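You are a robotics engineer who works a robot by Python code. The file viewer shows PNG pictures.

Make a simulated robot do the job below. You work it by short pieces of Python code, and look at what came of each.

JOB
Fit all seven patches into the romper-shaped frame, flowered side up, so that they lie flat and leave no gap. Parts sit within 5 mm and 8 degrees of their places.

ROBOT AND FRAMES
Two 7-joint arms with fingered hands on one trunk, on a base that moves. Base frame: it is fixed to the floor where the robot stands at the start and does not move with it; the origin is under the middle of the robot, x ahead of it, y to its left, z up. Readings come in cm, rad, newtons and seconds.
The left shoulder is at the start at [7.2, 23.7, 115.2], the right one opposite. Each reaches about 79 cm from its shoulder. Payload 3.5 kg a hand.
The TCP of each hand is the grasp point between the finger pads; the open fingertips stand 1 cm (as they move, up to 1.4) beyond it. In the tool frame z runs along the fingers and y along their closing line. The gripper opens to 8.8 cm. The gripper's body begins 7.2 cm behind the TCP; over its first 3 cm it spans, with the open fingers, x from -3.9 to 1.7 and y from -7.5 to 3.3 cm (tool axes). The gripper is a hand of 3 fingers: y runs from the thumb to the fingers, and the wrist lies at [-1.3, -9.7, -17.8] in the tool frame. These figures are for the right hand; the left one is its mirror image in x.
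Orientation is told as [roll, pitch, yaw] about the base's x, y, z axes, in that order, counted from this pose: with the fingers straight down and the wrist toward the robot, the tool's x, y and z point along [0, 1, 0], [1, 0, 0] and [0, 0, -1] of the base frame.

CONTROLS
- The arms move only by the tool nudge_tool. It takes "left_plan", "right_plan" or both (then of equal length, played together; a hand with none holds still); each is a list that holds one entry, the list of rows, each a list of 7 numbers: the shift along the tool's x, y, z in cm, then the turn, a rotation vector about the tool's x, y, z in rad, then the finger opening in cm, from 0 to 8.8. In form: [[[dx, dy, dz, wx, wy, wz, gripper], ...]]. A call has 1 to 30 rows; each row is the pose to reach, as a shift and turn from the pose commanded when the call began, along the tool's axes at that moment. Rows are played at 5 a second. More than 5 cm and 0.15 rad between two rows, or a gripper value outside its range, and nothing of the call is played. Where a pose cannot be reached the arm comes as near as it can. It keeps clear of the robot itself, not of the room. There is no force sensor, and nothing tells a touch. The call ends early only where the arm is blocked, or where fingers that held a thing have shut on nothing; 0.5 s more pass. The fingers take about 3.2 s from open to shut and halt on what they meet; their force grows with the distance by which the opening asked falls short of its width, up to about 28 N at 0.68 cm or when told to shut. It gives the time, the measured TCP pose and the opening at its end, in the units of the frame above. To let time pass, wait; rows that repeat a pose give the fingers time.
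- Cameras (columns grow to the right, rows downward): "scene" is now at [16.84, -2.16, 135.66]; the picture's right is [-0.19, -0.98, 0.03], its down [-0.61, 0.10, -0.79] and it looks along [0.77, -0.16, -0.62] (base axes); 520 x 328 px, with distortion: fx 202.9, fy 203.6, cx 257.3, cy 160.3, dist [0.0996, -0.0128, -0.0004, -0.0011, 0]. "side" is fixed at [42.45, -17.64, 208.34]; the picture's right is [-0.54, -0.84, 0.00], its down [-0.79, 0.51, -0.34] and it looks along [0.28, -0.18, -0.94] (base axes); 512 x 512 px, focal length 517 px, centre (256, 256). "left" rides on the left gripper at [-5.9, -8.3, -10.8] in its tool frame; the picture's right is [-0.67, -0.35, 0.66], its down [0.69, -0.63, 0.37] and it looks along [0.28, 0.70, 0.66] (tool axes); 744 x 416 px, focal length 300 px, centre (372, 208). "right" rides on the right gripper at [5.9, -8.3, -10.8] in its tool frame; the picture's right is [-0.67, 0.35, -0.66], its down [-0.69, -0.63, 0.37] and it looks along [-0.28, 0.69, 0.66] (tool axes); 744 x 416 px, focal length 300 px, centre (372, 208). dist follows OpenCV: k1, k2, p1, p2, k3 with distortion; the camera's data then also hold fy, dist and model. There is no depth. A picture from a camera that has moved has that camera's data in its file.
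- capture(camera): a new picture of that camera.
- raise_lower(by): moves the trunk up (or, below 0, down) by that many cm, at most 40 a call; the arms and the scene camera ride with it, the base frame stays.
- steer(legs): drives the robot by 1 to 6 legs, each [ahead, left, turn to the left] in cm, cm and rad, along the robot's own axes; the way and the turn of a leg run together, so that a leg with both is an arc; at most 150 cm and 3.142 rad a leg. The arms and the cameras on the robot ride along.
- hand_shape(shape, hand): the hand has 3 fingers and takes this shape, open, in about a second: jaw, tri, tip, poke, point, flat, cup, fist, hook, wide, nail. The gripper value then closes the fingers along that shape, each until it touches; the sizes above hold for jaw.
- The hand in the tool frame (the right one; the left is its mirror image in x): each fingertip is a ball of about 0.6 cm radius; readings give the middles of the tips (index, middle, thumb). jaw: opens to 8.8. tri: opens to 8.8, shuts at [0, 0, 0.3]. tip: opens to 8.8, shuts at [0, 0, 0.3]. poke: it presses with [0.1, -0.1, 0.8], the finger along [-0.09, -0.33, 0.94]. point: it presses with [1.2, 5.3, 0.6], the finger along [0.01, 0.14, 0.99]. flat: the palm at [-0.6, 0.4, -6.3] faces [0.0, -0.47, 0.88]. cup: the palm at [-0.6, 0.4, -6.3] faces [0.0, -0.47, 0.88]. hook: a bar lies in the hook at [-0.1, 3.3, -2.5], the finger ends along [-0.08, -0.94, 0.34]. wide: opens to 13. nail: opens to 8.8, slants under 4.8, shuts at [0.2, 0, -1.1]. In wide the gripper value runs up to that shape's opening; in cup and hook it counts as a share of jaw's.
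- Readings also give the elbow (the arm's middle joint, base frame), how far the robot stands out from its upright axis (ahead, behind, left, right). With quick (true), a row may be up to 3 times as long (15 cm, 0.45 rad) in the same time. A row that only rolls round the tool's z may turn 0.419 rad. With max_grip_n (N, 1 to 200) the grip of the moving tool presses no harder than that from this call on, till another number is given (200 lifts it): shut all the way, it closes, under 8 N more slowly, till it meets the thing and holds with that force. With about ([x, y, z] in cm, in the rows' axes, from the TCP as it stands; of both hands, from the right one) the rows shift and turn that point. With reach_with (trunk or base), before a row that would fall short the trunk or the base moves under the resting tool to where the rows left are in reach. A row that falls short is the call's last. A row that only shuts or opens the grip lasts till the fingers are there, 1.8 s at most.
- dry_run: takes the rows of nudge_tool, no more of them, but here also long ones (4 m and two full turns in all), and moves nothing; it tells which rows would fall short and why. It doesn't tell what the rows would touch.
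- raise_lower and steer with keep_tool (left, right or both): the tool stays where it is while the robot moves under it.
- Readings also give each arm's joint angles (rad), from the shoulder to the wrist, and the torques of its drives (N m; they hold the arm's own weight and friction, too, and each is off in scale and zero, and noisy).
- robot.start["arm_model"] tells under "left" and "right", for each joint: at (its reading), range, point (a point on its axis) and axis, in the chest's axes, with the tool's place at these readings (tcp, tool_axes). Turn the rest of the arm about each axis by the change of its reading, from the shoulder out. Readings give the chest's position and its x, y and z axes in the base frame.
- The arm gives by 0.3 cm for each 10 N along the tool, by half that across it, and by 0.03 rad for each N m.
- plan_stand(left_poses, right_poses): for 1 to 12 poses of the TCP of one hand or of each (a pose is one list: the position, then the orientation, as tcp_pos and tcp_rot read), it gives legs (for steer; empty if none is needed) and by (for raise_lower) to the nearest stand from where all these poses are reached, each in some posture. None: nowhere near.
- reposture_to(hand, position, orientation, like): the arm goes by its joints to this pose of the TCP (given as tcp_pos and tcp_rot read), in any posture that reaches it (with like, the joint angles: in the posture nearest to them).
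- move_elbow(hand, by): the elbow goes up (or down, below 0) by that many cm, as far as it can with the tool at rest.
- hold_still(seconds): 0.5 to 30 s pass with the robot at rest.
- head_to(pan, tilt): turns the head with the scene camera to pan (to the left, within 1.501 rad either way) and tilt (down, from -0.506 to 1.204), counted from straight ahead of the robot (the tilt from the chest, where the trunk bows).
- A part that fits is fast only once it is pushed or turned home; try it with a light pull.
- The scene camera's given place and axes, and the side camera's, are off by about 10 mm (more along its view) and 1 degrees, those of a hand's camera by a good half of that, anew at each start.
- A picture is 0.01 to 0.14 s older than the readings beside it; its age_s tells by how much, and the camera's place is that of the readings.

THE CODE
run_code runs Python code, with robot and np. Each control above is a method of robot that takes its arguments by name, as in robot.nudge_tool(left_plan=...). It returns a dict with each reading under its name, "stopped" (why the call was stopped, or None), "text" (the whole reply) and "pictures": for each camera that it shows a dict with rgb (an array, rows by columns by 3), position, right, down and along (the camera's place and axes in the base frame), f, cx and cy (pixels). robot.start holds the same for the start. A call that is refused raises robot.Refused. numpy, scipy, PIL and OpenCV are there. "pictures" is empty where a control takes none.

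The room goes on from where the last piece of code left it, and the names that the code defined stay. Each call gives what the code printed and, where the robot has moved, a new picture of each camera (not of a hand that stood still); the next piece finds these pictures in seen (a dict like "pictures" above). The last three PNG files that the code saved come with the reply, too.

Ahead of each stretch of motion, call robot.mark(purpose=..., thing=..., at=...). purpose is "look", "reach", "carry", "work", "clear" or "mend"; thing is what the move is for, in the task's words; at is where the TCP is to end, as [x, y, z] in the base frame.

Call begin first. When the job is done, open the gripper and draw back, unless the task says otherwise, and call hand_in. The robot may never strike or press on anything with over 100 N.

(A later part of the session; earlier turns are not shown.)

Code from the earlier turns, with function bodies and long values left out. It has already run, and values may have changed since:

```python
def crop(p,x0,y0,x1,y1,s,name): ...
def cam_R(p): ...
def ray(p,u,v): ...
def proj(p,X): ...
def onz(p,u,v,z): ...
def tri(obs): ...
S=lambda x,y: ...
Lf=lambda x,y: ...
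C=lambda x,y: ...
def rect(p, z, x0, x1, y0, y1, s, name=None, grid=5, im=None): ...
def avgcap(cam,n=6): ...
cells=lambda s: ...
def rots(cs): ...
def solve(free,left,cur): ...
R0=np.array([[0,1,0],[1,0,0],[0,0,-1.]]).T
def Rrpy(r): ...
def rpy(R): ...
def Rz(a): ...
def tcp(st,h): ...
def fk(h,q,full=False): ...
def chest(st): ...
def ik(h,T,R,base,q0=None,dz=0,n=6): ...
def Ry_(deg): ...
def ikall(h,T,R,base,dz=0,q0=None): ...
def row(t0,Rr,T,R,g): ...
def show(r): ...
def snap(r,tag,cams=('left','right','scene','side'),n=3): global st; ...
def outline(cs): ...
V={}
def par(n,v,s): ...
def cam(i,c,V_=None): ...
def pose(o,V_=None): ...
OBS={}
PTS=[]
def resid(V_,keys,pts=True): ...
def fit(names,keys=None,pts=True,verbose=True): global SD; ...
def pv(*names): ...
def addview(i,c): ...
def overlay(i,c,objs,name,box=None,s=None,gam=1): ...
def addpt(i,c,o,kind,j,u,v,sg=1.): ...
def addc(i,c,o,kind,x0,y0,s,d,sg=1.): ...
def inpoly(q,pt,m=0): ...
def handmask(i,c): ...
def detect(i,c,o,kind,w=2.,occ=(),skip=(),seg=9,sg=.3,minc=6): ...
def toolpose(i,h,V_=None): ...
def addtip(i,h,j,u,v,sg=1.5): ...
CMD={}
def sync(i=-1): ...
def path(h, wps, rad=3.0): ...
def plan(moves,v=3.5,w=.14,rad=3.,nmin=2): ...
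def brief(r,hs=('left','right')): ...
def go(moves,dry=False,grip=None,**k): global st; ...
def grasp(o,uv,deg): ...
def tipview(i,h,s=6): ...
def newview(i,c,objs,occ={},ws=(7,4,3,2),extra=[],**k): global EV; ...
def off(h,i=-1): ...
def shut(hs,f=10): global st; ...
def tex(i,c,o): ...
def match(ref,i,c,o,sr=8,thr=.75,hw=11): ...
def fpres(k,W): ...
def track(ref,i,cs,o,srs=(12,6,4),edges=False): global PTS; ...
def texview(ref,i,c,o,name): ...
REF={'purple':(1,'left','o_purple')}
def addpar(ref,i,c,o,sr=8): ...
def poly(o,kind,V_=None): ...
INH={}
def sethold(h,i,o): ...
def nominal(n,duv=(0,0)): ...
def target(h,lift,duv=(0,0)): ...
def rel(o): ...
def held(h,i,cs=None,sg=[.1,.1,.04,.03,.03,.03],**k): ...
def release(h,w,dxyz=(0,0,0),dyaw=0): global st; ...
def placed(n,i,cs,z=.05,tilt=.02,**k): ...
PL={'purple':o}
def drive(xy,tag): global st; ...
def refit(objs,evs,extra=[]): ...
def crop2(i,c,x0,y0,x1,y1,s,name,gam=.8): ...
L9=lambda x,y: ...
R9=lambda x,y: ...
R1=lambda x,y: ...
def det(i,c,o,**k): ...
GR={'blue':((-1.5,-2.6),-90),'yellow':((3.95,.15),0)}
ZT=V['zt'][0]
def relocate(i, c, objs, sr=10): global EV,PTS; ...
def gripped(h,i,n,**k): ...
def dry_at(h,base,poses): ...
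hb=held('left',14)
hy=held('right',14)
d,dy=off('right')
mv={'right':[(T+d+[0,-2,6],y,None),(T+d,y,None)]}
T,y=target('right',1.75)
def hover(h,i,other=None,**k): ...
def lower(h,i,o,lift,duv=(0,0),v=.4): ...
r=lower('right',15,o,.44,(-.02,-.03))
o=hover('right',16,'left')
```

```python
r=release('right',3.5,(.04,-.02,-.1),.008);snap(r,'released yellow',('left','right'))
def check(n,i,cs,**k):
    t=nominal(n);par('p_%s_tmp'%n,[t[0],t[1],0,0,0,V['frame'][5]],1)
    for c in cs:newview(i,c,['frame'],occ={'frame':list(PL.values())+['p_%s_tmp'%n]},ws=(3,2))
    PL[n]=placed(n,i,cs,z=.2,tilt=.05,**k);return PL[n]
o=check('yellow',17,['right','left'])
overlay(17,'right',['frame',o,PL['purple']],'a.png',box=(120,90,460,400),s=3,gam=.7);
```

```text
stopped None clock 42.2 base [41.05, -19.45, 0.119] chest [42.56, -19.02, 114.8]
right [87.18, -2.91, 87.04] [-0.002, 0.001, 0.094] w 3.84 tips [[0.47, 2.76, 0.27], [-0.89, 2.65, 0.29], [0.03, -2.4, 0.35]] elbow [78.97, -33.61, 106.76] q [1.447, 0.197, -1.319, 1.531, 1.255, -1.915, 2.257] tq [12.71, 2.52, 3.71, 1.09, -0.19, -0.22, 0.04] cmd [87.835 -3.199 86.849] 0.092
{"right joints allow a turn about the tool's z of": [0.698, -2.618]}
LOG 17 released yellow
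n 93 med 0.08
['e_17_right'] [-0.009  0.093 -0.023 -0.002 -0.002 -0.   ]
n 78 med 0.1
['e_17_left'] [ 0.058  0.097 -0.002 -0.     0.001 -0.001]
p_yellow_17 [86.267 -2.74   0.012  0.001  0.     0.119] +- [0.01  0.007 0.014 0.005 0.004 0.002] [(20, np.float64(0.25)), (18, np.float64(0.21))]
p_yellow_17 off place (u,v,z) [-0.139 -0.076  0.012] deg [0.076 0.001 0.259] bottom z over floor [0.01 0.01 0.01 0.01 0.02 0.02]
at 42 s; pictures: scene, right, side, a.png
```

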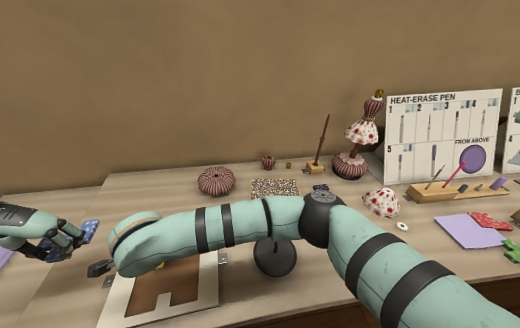

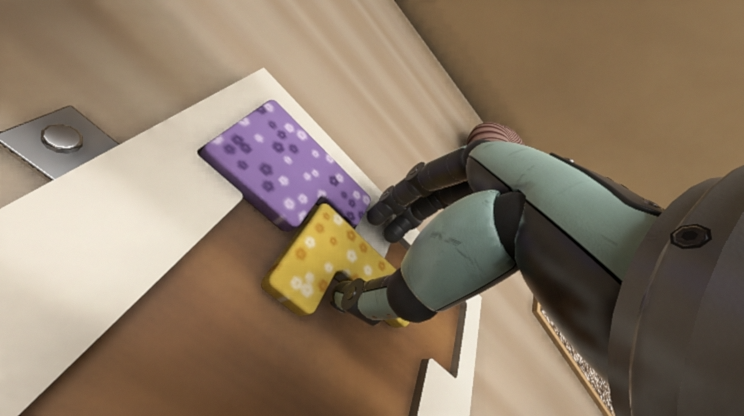

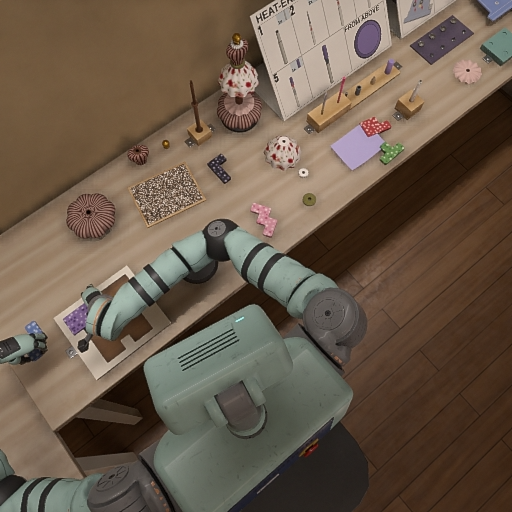

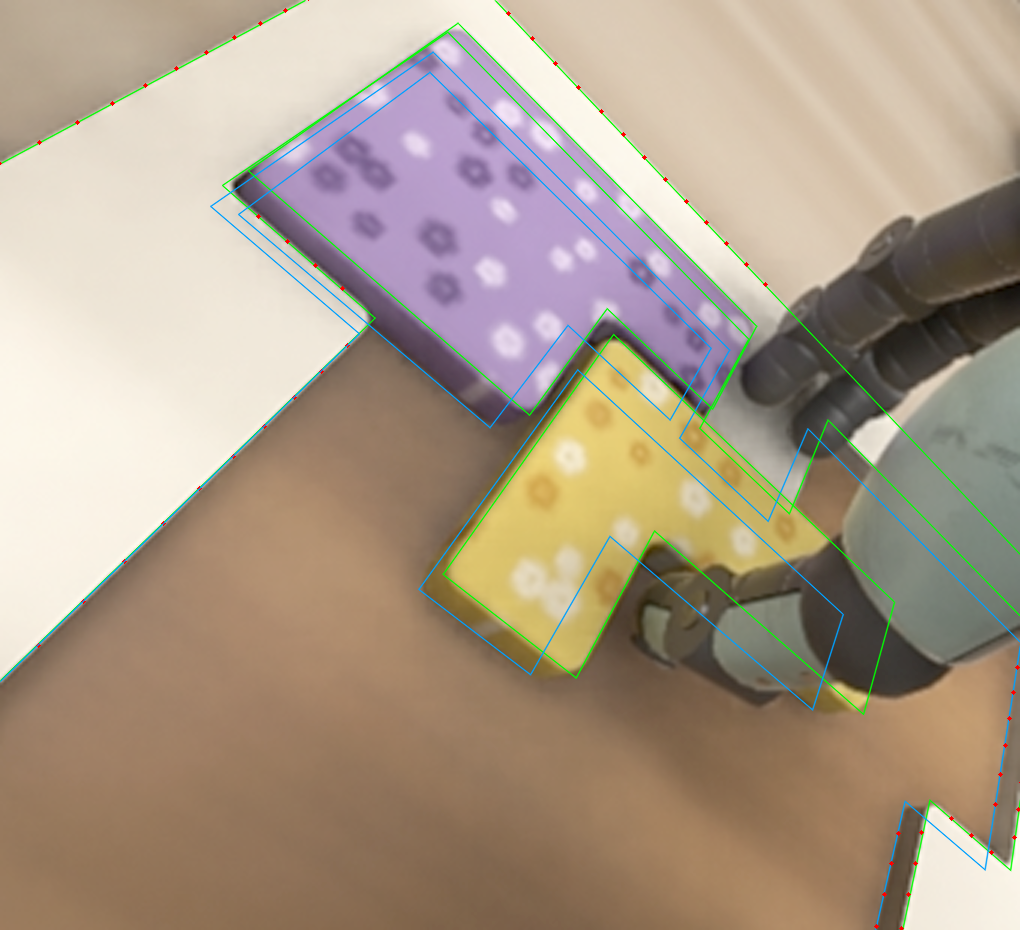

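```python
plan1=plan
def plan(moves,delay=None,**k):
    if not delay:return plan1(moves,**k)
    out={};end={}
    for h,m in moves.items():
        p,e=plan1({h:m},**k);out[h+'_plan']=[[[0,0,0,0,0,0,float(CMD[h][2])]]*delay.get(h,0)+p[h+'_plan'][0]];end.update(e)
    n=max(len(v[0]) for v in out.values());assert n<=30,n
    for v in out.values():v[0]+=[v[0][-1]]*(n-len(v[0]))
    return out,end
hb=held('left',17);sethold('left',17,hb)
T,y=target('left',1.75,(-.15,-.05));d,dy=off('left',17);print(T,y,d,dy)
c=CMD['right'][0]
mv={'right':[(c+[0,0,4],None,None),([86.3,-26.3,99],-.124,6.6)],'left':[(T+d+[0,1,5],y,None),(T+d,y,None)]}
robot.mark(purpose='carry',thing='blue patch',at=[float(v) for v in target('left',0)[0]])
r=go(mv,v=3,rad=2.5,delay={'left':4});snap(r,'hover blue')
o=hover('left',18,'right')
overlay(18,'left',['frame',o,PL['yellow']],'a.png',box=(270,100,610,416),s=3,gam=.7);overlay(18,'right',['frame',o],'b.png');
```

```text
h_blue_17 off place (u,v,z) [ 1.928 18.897 10.602] deg [ 1.404  0.119 -0.435] bottom z over floor [10.6  10.59 10.53 10.52 10.57 10.58 10.7  10.71 10.64 10.65]
h_blue_17 [84.618 12.506 97.233  0.006  0.004  0.132] +- [0.022 0.023 0.027 0.01  0.008 0.007] [(10, np.float64(0.61))]
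h_blue_17 off place (u,v,z) [ 1.922 19.032 10.571] deg [0.387 0.176 0.978] bottom z over floor [10.58 10.57 10.55 10.54 10.55 10.56 10.6  10.6  10.58 10.59]
in hand [ 2.672  0.249 -0.13 ] [0.002 0.007 1.583]
[82.064 -6.714 88.282] -1.4677416834538861 [ 0.435 -0.116 -0.093] 0.0018986883654650288
stopped None clock 46.2 base [41.05, -19.45, 0.119] chest [42.62, -19.19, 114.73]
right [85.77, -26.01, 99.15] [-0.004, 0.002, -0.117] w 6.84 tips [[0.54, 3.92, 0.49], [-0.9, 3.88, 0.32], [0.07, -4.0, 0.32]] elbow [78.49, -54.62, 116.93] q [1.52, 0.972, -1.18, 2.306, 1.78, -2.206, 2.601] tq [12.62, 3.46, 4.36, -0.21, -0.35, -0.34, 0.0] cmd [ 86.3 -26.3  99. ] -0.124
left [82.1, -6.81, 88.3] [0.005, 0.0, -1.467] w 1.81 tips [[-0.39, 1.27, 0.42], [0.7, 1.34, 0.37], [0.07, -1.92, 0.14]] elbow [61.05, 15.69, 91.52] q [0.66, 0.403, -0.314, 1.93, 1.868, -2.122, 0.07] tq [11.99, 1.68, 2.59, 1.84, 0.27, 0.23, 0.15] cmd [82.499 -6.83  88.189] -1.468
{"left joints allow a turn about the tool's z of": [3.316, -1.92], "right joints allow a turn about the tool's z of": [0.349, -2.793]}
LOG 18 hover blue
n 127 med 0.09
['e_18_left'] [ 0.048  0.001 -0.024 -0.    -0.     0.   ]
n 89 med 0.35
['e_18_right'] [-0.027  0.072 -0.128  0.    -0.003 -0.001]
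h_blue_18 off place (u,v,z) [-0.096 -0.093  1.821] deg [0.101 0.112 0.054] bottom z over floor [1.83 1.82 1.82 1.81 1.81 1.82 1.83 1.83 1.83 1.83]
h_blue_18 [84.786 -6.732 88.446  0.026  0.055  0.095] +- [0.016 0.01  0.024 0.008 0.006 0.005] [(9, np.float64(0.6)), (1, np.float64(0.8))]
h_blue_18 off place (u,v,z) [-0.117 -0.098  1.784] deg [ 1.757  3.014 -1.104] bottom z over floor [1.96 1.83 1.75 1.5  1.56 1.7  1.86 1.97 1.89 2.03]
at 46 s; pictures: scene, right, left, side, a.png, b.png
```

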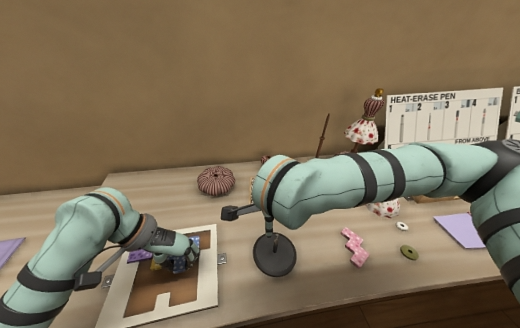

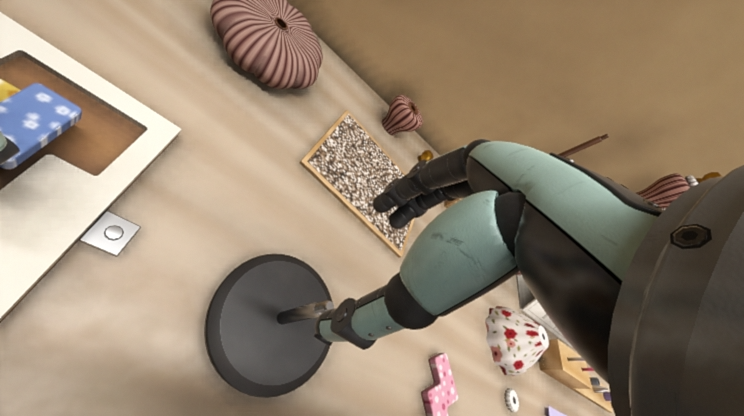

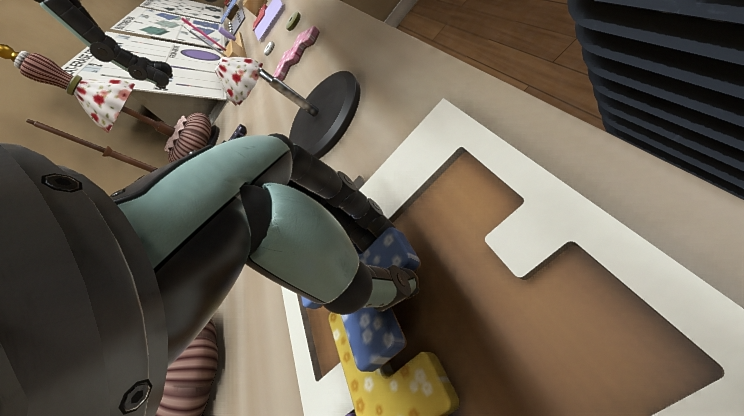

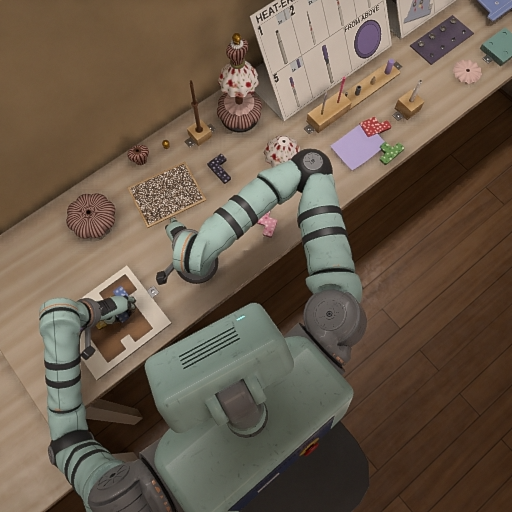

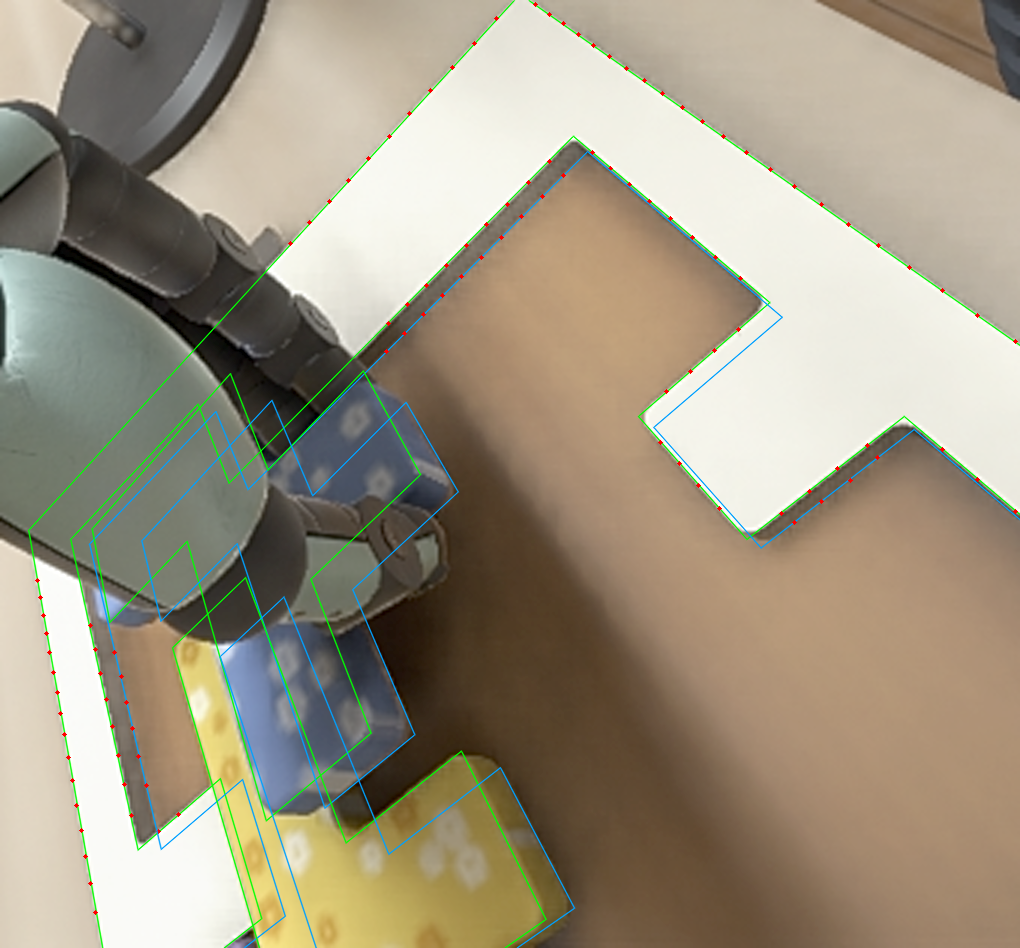

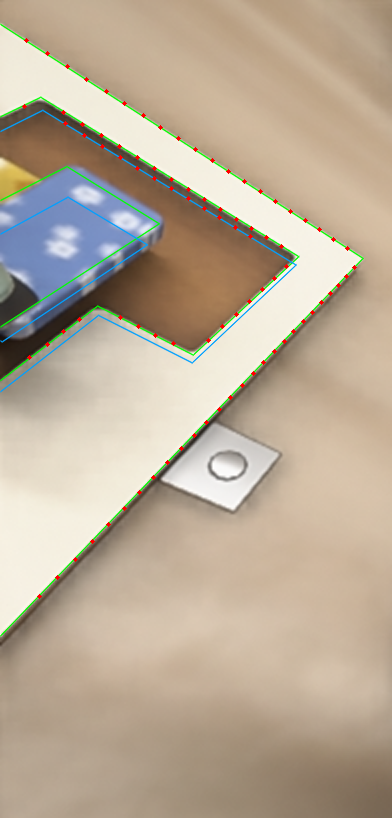

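```python
o=held('left',18)
def withedges(o,i,fc,ec,ws=(3,2)):
    global PTS
    old=PTS
    try:
        PTS=[(lambda W,k=(i,c,o):fpres(k,W)) for c in fc]
        for w in ws:
            for c in ec:detect(i,c,o,'top',w=w,sg=.4)
            fit([o],[(i,c,o,'top') for c in ec],verbose=False)
    finally:PTS=old
    rel(o)
withedges(o,18,['left'],['right','left'])
overlay(18,'left',[o],'a.png',gam=.7);overlay(18,'right',[o],'b.png');
```

```text
h_blue_18 off place (u,v,z) [-0.096 -0.093  1.821] deg [0.101 0.112 0.054] bottom z over floor [1.83 1.82 1.82 1.81 1.81 1.82 1.83 1.83 1.83 1.83]
h_blue_18 [84.827 -6.73  88.477  0.018  0.022  0.107] +- [0.023 0.025 0.029 0.01  0.011 0.008] [(9, np.float64(0.46))]
h_blue_18 off place (u,v,z) [-0.076 -0.102  1.815] deg [ 1.188  1.157 -0.435] bottom z over floor [1.88 1.83 1.77 1.68 1.72 1.77 1.88 1.92 1.87 1.92]
h_blue_18 off place (u,v,z) [-0.009 -0.205  1.734] deg [-0.091  0.549 -1.218] bottom z over floor [1.77 1.75 1.75 1.7  1.7  1.73 1.72 1.74 1.74 1.77]
at 46 s; pictures: a.png, b.png
```

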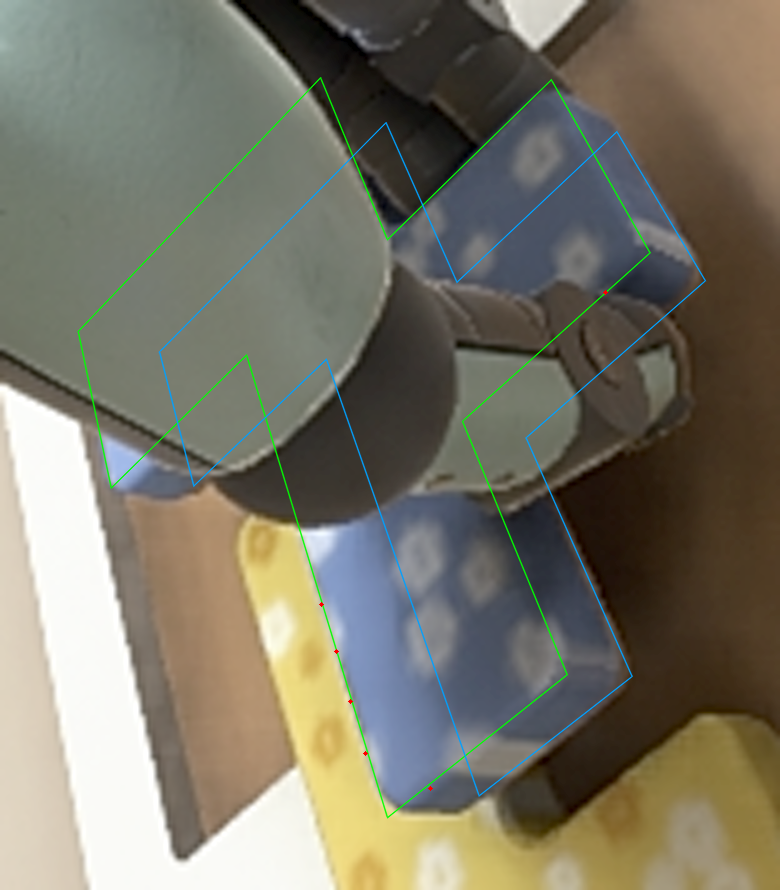

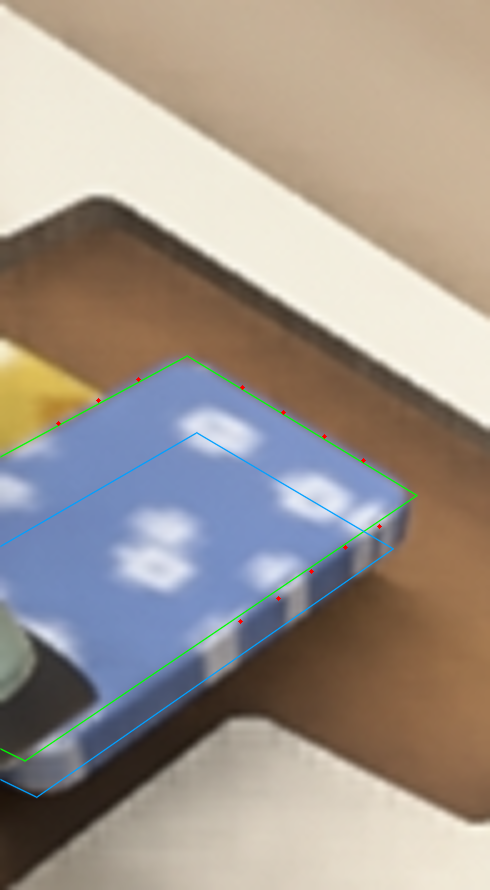

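```python
r=lower('left',18,o,.06,(-.12,-.04),v=.45);snap(r,'in blue',('left','right'))
REF['blue2']=(18,'right',o)
addview(19,'right');o=hover('left',19);newview(19,'right',['frame'],occ={'frame':list(PL.values())+[o]},ws=(3,2))
withedges(o,19,['left'],['right','left']);placed('yellow',19,['left'],z=.02,tilt=.003)
overlay(19,'left',['frame',o,PL['yellow']],'a.png',box=(270,100,610,416),s=3,gam=.7);overlay(19,'right',[o],'b.png');
```

```text
in hand [ 2.76   0.36  -0.042] [-0.001  0.015  1.561]
step [-0.131  0.092 -1.659] 0.021252273782737863
stopped None clock 47.6 base [41.05, -19.45, 0.119] chest [42.61, -19.19, 114.73]
left [81.86, -6.65, 86.59] [0.005, -0.001, -1.453] w 1.81 tips [[-0.39, 1.27, 0.42], [0.7, 1.34, 0.37], [0.07, -1.92, 0.14]] elbow [59.89, 15.61, 90.41] q [0.618, 0.382, -0.312, 1.92, 1.81, -2.1, 0.023] tq [10.83, 0.89, 2.66, 2.19, 0.25, 0.29, 0.15] cmd [82.369 -6.739 86.529] -1.446
{"left joints allow a turn about the tool's z of": [4.189, -1.745]}
LOG 19 in blue
n 128 med 0.09
['e_19_left'] [ 0.009 -0.013 -0.011  0.     0.001  0.   ]
h_blue_19 off place (u,v,z) [-0.123 -0.11   0.006] deg [-0.126  0.594 -0.421] bottom z over floor [ 0.05  0.02  0.02 -0.02 -0.03 -0.   -0.01  0.01  0.01  0.04]
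h_blue_19 [84.736 -6.691 86.688  0.01   0.018  0.114] +- [0.022 0.026 0.029 0.011 0.011 0.008] [(9, np.float64(0.21))]
h_blue_19 off place (u,v,z) [-0.162 -0.052  0.026] deg [ 0.704  0.95  -0.047] bottom z over floor [ 0.08  0.04  0.01 -0.07 -0.05 -0.    0.06  0.1   0.06  0.11]
n 85 med 0.3
['e_19_right'] [ 0.005  0.089 -0.067 -0.001 -0.    -0.001]
h_blue_19 off place (u,v,z) [-0.101 -0.099 -0.023] deg [ 0.57  -0.434  0.133] bottom z over floor [-0.06 -0.04 -0.06 -0.03 -0.01 -0.03  0.03  0.01 -0.02 -0.04]
p_yellow_19 [86.282 -2.749 -0.002 -0.    -0.001  0.124] +- [0.017 0.008 0.017 0.002 0.003 0.002] [(20, np.float64(0.3))]
p_yellow_19 off place (u,v,z) [-0.126 -0.086 -0.002] deg [-0.006 -0.029  0.504] bottom z over floor [-0. -0. -0. -0. -0. -0.]
at 48 s; pictures: scene, left, side, a.png, b.png
```

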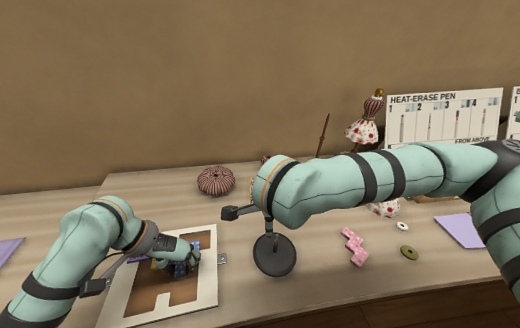

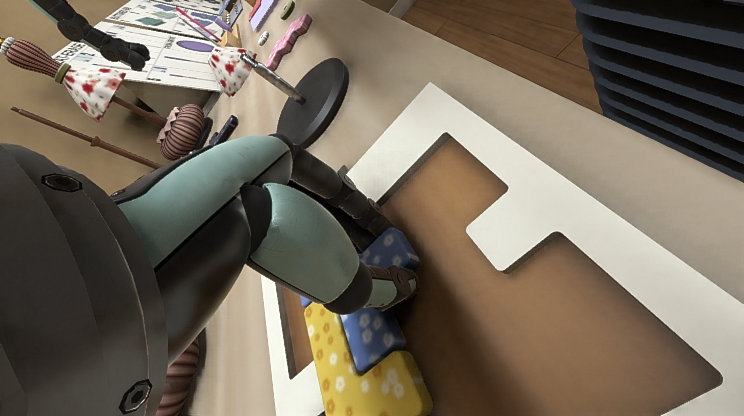

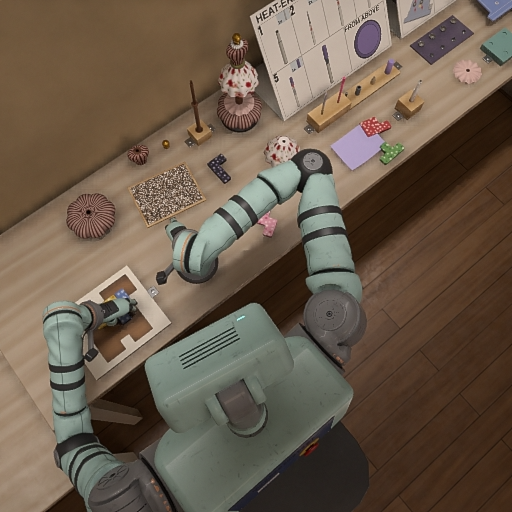

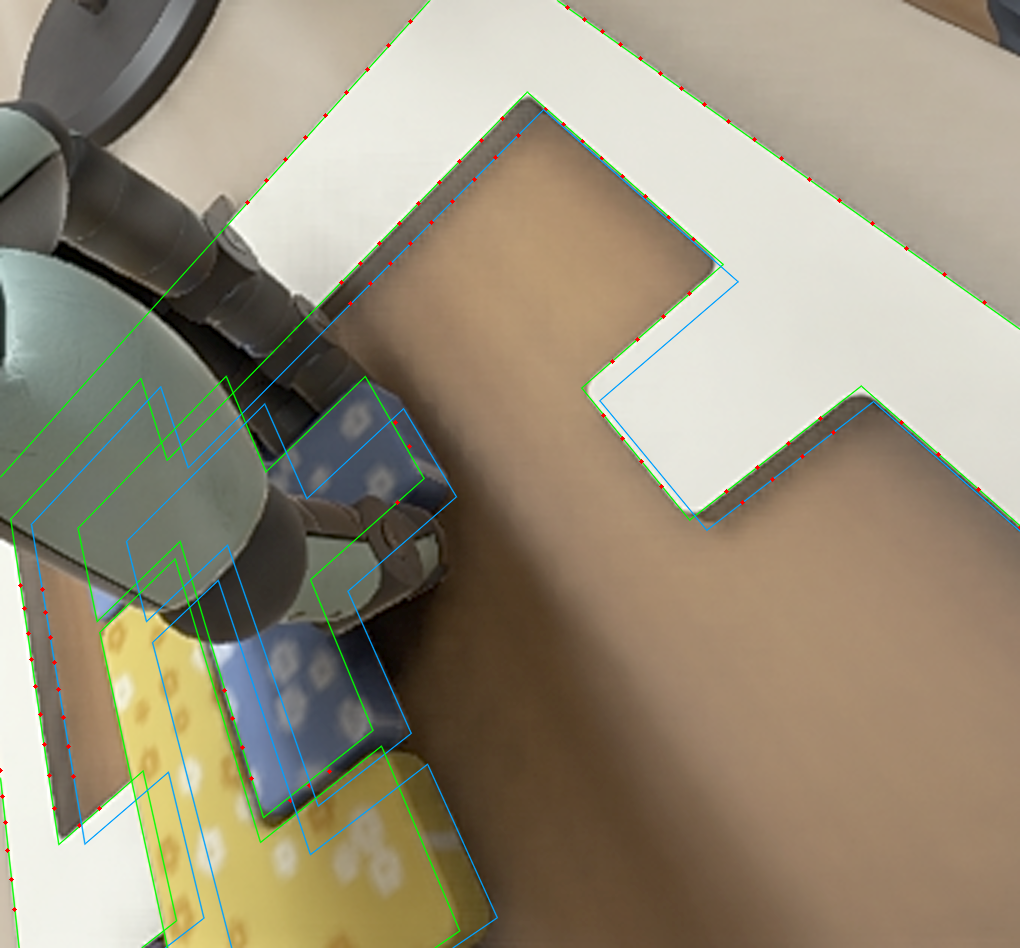

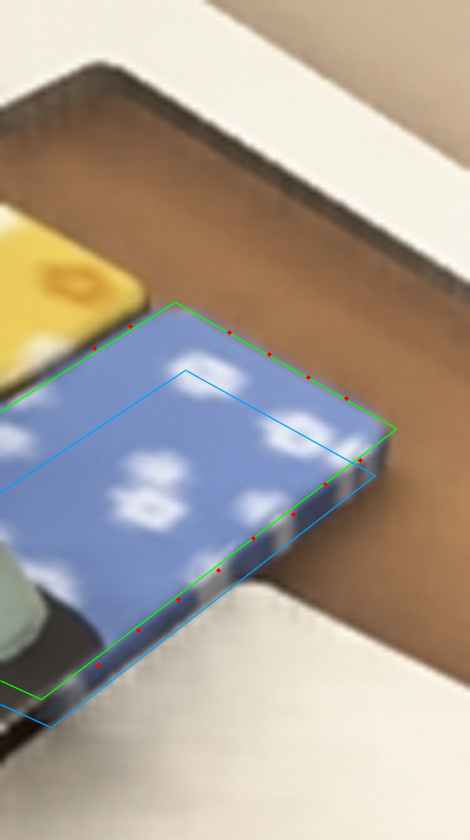

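```python
r=release('left',3.3,(.14,.09,0));snap(r,'released blue',('left','right'))
o=check('blue',20,['left']);newview(20,'right',['frame'],occ={'frame':list(PL.values())},ws=(3,2));withedges(o,20,['left'],['right','left'])
GR['green']=((-1.3,3.9),-90);GR['red']=((-4.0,-3.9),90)
gg,yg=grasp('o_green',*GR['green']);gr,yr=grasp('o_red',*GR['red']);print(gg,yg,gr,yr)
for base in[(47.9,-80,.119),(48.4,-84,.119),(49,-90,.119)]:
    dry_at('left',base,[([*gg,97],yg),([*gg,86],yg)]);dry_at('right',base,[([*gr,97],yr),([*gr,86],yr)])
    print(ikall('left',[*gg,86],Rz(yg)@R0,base),ikall('right',[*gr,86],Rz(yr)@R0,base))
```

```text
stopped None clock 49.4 base [41.05, -19.45, 0.119] chest [42.61, -19.19, 114.73]
left [82.03, -6.69, 86.49] [0.005, -0.001, -1.453] w 3.29 tips [[-0.52, 2.3, 0.48], [0.92, 2.27, 0.45], [-0.01, -2.35, 0.22]] elbow [59.89, 15.61, 90.41] q [0.62, 0.382, -0.312, 1.915, 1.81, -2.098, 0.019] tq [11.86, 1.61, 2.24, 1.61, 0.31, 0.19, 0.11] cmd [82.497 -6.633 86.529] -1.446
{"left joints allow a turn about the tool's z of": [4.189, -1.745]}
LOG 20 released blue
n 124 med 0.09
['e_20_left'] [ 0.064 -0.01   0.013 -0.     0.001 -0.001]
p_blue_20 [84.879 -6.601 -0.013 -0.003  0.014  0.122] +- [0.026 0.031 0.044 0.011 0.013 0.009] [(8, np.float64(0.22))]
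p_blue_20 off place (u,v,z) [-0.01   0.021 -0.013] deg [-0.063  0.824  0.409] bottom z over floor [ 0.04  0.    0.01 -0.06 -0.06 -0.03 -0.03 -0.    0.    0.04]
n 88 med 0.28
['e_20_right'] [-0.025  0.091 -0.086 -0.001 -0.002 -0.002]
p_blue_20 off place (u,v,z) [ 0.036 -0.032 -0.045] deg [-0.869 -0.121  0.11 ] bottom z over floor [-0.04 -0.04  0.    0.01 -0.02 -0.03 -0.11 -0.11 -0.07 -0.08]
[ 85.069 -89.087] 0.16500935083030543 [ 93.415 -90.761] -0.12415497939850217
left (47.9, -80, 0.119) left hand would fall short: row 1, 2 (row 1: the arm would meet the other arm; short by 4.3 cm and 0.262 rad; another posture of the arm reaches the last pose; with reach_with the robot looks for a place from which the rows are in reach)
right (47.9, -80, 0.119) every row is in reach
[92, 98, 104, 110, 116] [92, 98, 104, 110, 116]
left (48.4, -84, 0.119) left hand would fall short: row 1 (row 1: the arm would meet the other arm; short by 1.6 cm and 0.122 rad; another posture of the arm reaches the last pose; with reach_with the robot looks for a place from which the rows are in reach)
right (48.4, -84, 0.119) every row is in reach
[92, 98, 104, 110, 116] [92, 98, 104, 110, 116]
left (49, -90, 0.119) every row is in reach
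right (49, -90, 0.119) every row is in reach
[92, 98, 104, 110, 116] [92, 98, 104, 110, 116]
at 49 s; pictures: scene, left, side
```

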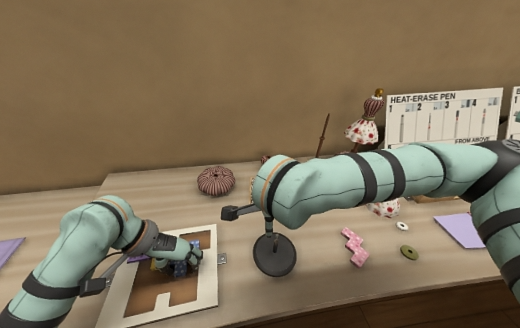

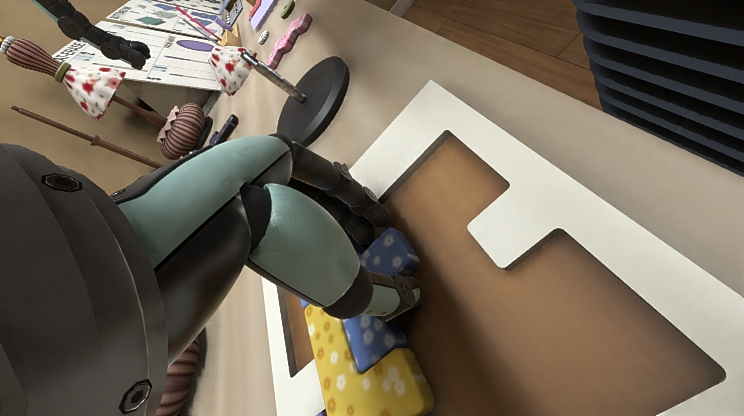

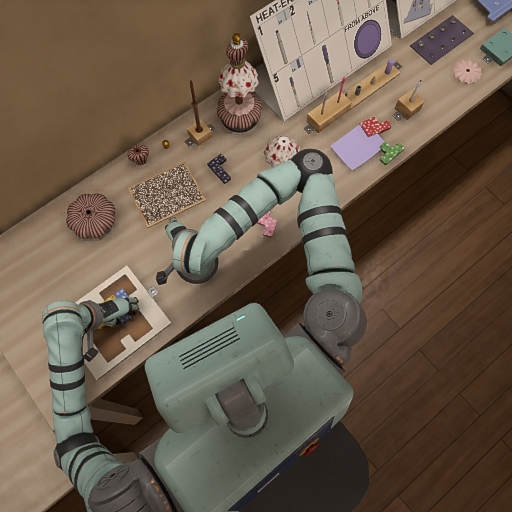

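```python
GR['green']=((-1.5,3.9),-90);GR['red']=((-4.3,-3.9),90)
gg,yg=grasp('o_green',*GR['green']);gr,yr=grasp('o_red',*GR['red'])
c=CMD['left'][0]
robot.mark(purpose='clear',thing='blue patch',at=[80,1,98])
r=go({'left':[(c+[0,0,4.5],None,None),([80,1,98],yg,6.6)]},v=3,rad=2);snap(r,'clear blue')
def survey(i,cs,names=None,z=.1,tilt=.03):
    for c in cs:newview(i,c,['frame'],occ={'frame':list(PL.values())},ws=(3,2))
    for n in names or list(PL):
        try:PL[n]=placed(n,i,cs,z=z,tilt=tilt)
        except Exception as e:print(n,'not seen',type(e))
survey(21,['left'])
overlay(21,'left',['frame']+list(PL.values()),'a.png');
```

```text
stopped None clock 53.1 base [41.05, -19.45, 0.119] chest [42.57, -19.17, 114.76]
left [79.61, 0.99, 97.83] [0.005, -0.007, 0.163] w 6.66 tips [[-0.5, 3.98, 0.49], [0.87, 3.86, 0.45], [-0.02, -3.95, 0.16]] elbow [64.2, 26.87, 106.02] q [1.004, 0.949, -0.679, 2.48, 1.763, -2.459, 2.344] tq [11.59, 4.11, 4.81, -0.93, -0.3, -0.22, 0.18] cmd [80.  1. 98.] 0.165
{"left joints allow a turn about the tool's z of": [2.618, -0.349]}
LOG 21 clear blue
n 181 med 0.13
['e_21_left'] [-0.006 -0.131  0.063 -0.     0.002 -0.   ]
p_purple_21 [87.951  2.683 -0.018  0.001 -0.     0.126] +- [0.035 0.019 0.048 0.006 0.007 0.004] [(36, np.float64(0.04))]
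p_purple_21 off place (u,v,z) [-0.057  0.045 -0.018] deg [ 0.038 -0.031  0.615] bottom z over floor [-0.02 -0.02 -0.02 -0.02 -0.01 -0.02]
p_yellow_21 [86.291 -2.722  0.01  -0.003 -0.003  0.127] +- [0.035 0.01  0.054 0.008 0.01  0.005] [(31, np.float64(0.11))]
p_yellow_21 off place (u,v,z) [-0.114 -0.061  0.01 ] deg [-0.193 -0.145  0.692] bottom z over floor [-0.    0.01  0.02  0.03  0.   -0.01]
p_blue_21 [84.895 -6.594  0.006  0.002  0.     0.13 ] +- [0.029 0.005 0.05  0.008 0.01  0.004] [(28, np.float64(0.04))]
p_blue_21 off place (u,v,z) [0.007 0.027 0.006] deg [0.117 0.01  0.884] bottom z over floor [ 0.01  0.01  0.   -0.    0.    0.    0.01  0.02  0.01  0.01]
at 53 s; pictures: scene, left, side, a.png
```

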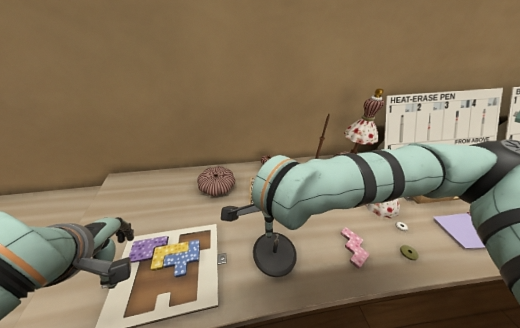

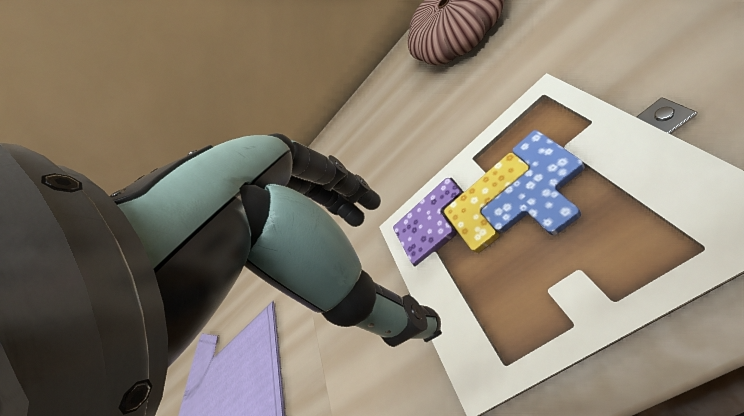

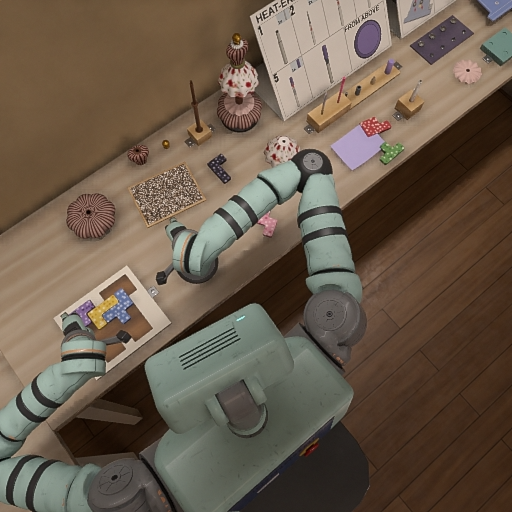

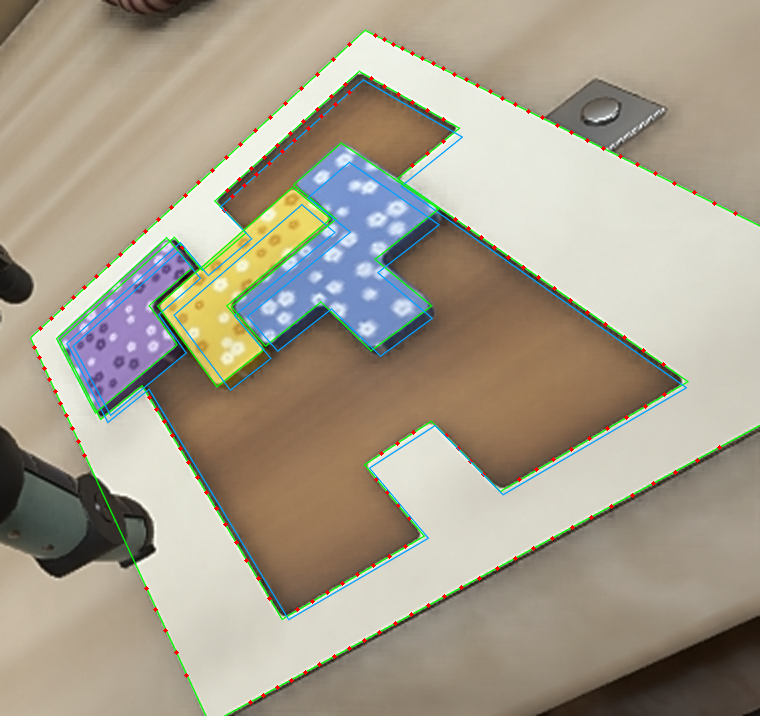

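```python
robot.mark(purpose='reach',thing='red and green patches',at=[float(gr[0]),float(gr[1]),99])
r=drive((48.55,-85),'far2')
newview(22,'right',['o_red','o_green'],ws=(5,3,2));E=['e_22_right']
overlay(22,'right',['o_red','o_green'],'a.png');
```

```text
leg [ -0.335 -65.977]
stopped None clock 56.8 base [48.39, -82.34, 0.121] chest [49.83, -82.47, 114.71]
left [86.69, -62.23, 97.93] [0.002, -0.006, 0.164] w 6.66 tips [[-0.5, 3.98, 0.49], [0.87, 3.86, 0.45], [-0.02, -3.95, 0.16]] elbow [70.73, -36.85, 105.57] q [0.998, 0.949, -0.674, 2.478, 1.759, -2.456, 2.335] tq [11.24, 3.14, 4.44, -0.91, -0.31, -0.2, 0.15] cmd [ 87.299 -61.812  98.   ] 0.167
right [93.02, -89.28, 99.15] [-0.001, 0.002, -0.114] w 6.84 tips [[0.54, 3.92, 0.49], [-0.9, 3.88, 0.32], [0.07, -4.0, 0.32]] elbow [85.97, -118.43, 116.76] q [1.513, 0.976, -1.175, 2.306, 1.772, -2.197, 2.594] tq [12.1, 4.6, 4.27, -0.28, -0.35, -0.38, 0.02] cmd [ 93.654 -89.099  99.   ] -0.122
LOG 22 far2
n 38 med 1.04
['e_22_right'] [-0.132  0.143  0.011 -0.002 -0.006 -0.002]
at 57 s; pictures: scene, right, left, side, a.png
```

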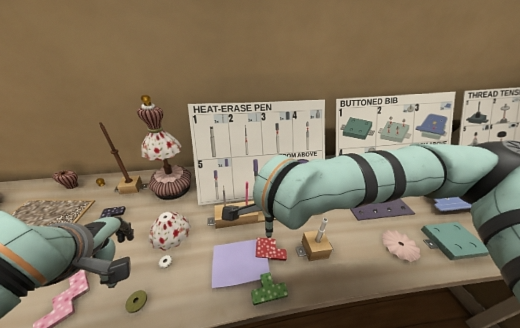

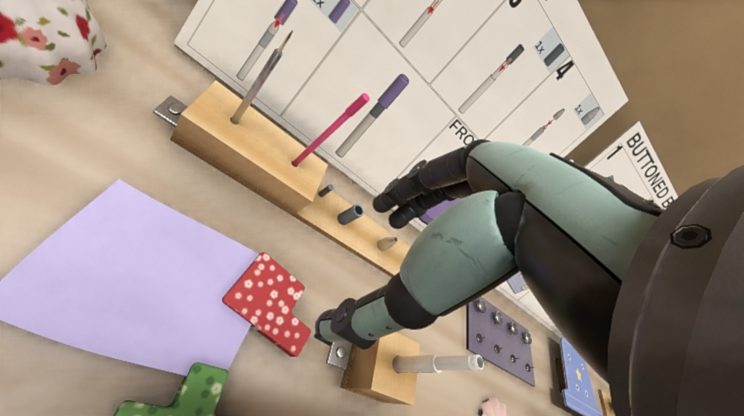

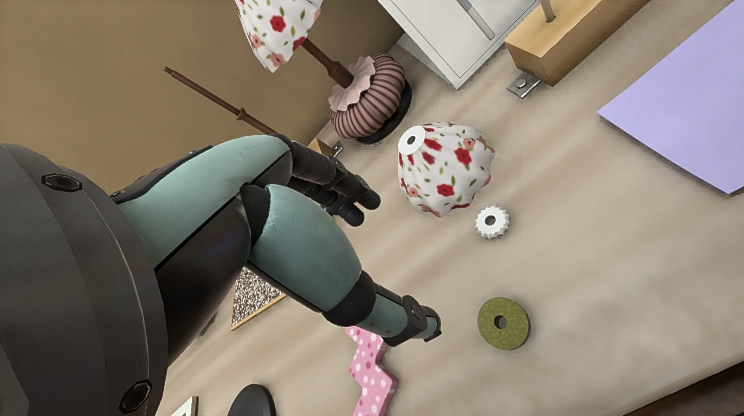

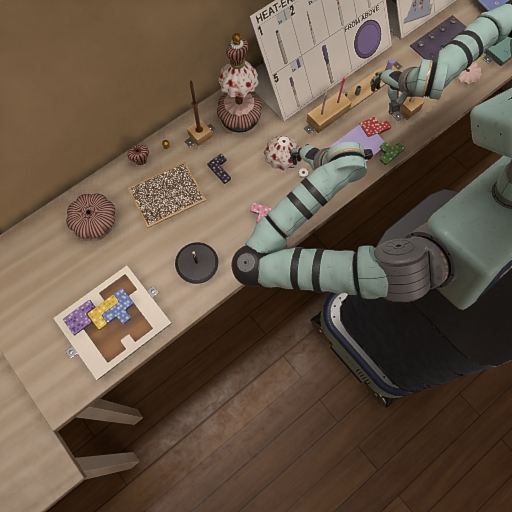

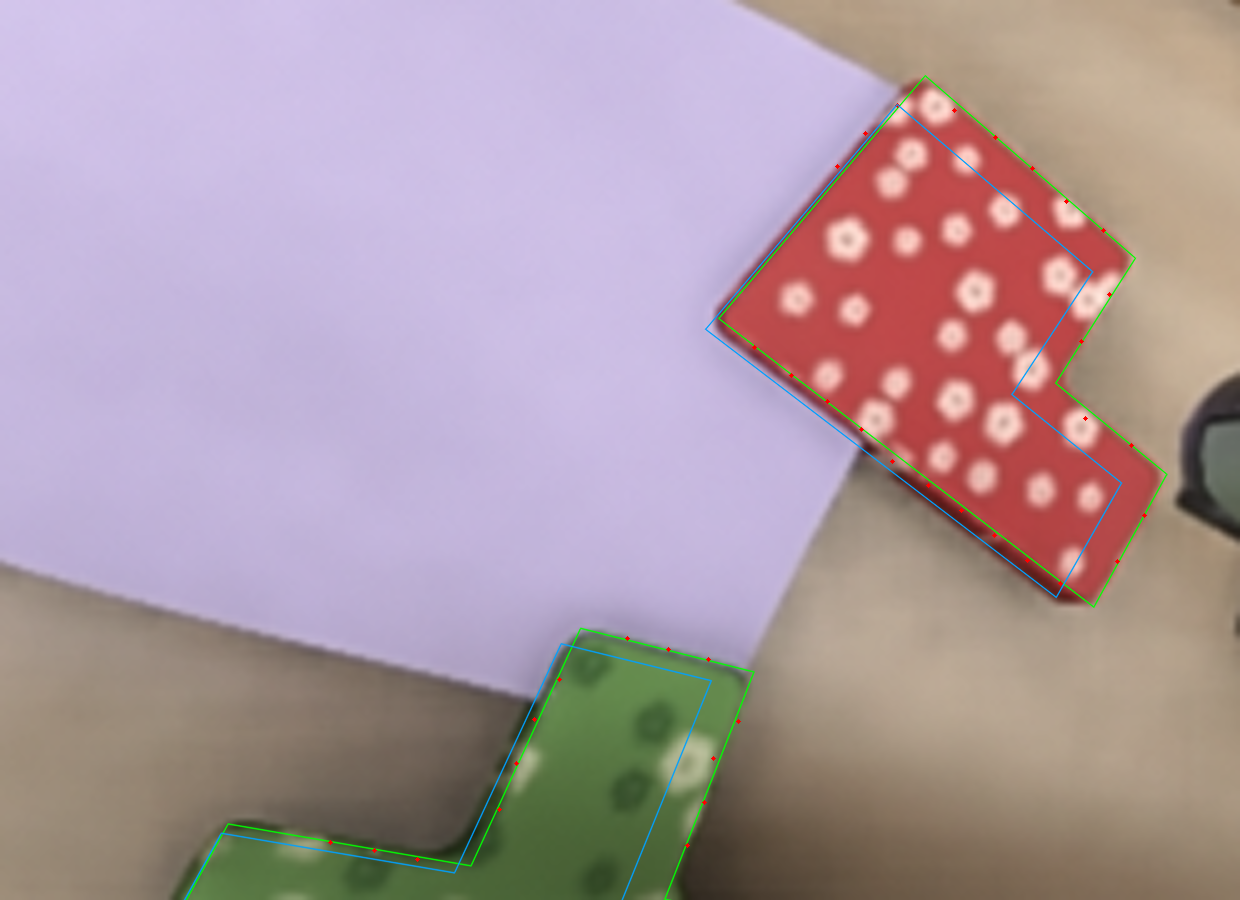

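```python
REF['red']=(22,'right','o_red')
def localfit(names,pars):
    global PTS
    old=PTS;PTS=[]
    try:
        for a in pars:addpar(*a)
        fit(names,[k for k in OBS if k[2] in names or 'e_%d_%s'%k[:2] in names])
    finally:PTS=old
    pv(*names)
for it in range(2):
    localfit(['o_red','e_22_right'],[(REF['red'],9,'left','o_red'),(REF['green'],22,'right','o_green')])
    det(22,'right','o_red',w=1.5);det(9,'left','o_red',w=1.5)
gr,yr=grasp('o_red',*GR['red']);d,dy=off('right',22);T=np.r_[gr,ZT+V['o_red'][2]+1.22];print(T,yr,d,dy)
overlay(22,'right',['o_red'],'b.png')
assert abs(V['o_red'][2])<.15
robot.mark(purpose='reach',thing='red patch',at=[float(v) for v in T])
r=go({'right':[(T+d+[0,0,6],yr+dy,None),(T+d,None,None)]},v=2.2);snap(r,'at red',('right',))
relocate(23,'right',['o_red','o_green'])
overlay(23,'right',['o_red'],'a.png',gam=.7,box=(200,140,450,380));
```

```text
added 35
added 6
n 162 med 0.33
o_red [ 93.183 -90.258   0.04    0.      0.     -1.698] +- [0.01  0.02  0.022 0.    0.    0.003]
e_22_right [ 0.001  0.03   0.011  0.001 -0.001 -0.001] +- [0.036 0.037 0.032 0.001 0.001 0.001]
added 36
added 6
n 167 med 0.26
o_red [ 93.182 -90.249   0.043   0.      0.     -1.698] +- [0.01  0.02  0.022 0.    0.    0.003]
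e_22_right [ 0.002  0.025  0.007  0.001 -0.001 -0.001] +- [0.036 0.037 0.032 0.001 0.001 0.001]
[ 93.428 -90.405  86.215] -0.12712561508013276 [ 0.661  0.182 -0.208] -0.007196362893104893
stopped None clock 59.5 base [48.39, -82.32, 0.121] chest [49.91, -82.71, 114.64]
right [93.5, -90.59, 86.24] [-0.001, 0.005, -0.122] w 6.84 tips [[0.54, 3.92, 0.49], [-0.9, 3.88, 0.32], [0.07, -4.0, 0.32]] elbow [83.82, -119.33, 107.24] q [1.183, 0.901, -1.29, 2.224, 1.264, -2.032, 2.478] tq [11.98, 4.78, 4.11, 1.71, -0.4, -0.32, 0.02] cmd [ 94.089 -90.223  86.006] -0.134
{"right joints allow a turn about the tool's z of": [0.349, -5.76]}
LOG 23 at red
n 72 med 0.13
['e_23_right'] [ 0.013  0.049 -0.057  0.001  0.001  0.001] [ 93.445 -90.603  86.234]
at 60 s; pictures: scene, right, side, b.png, a.png
```

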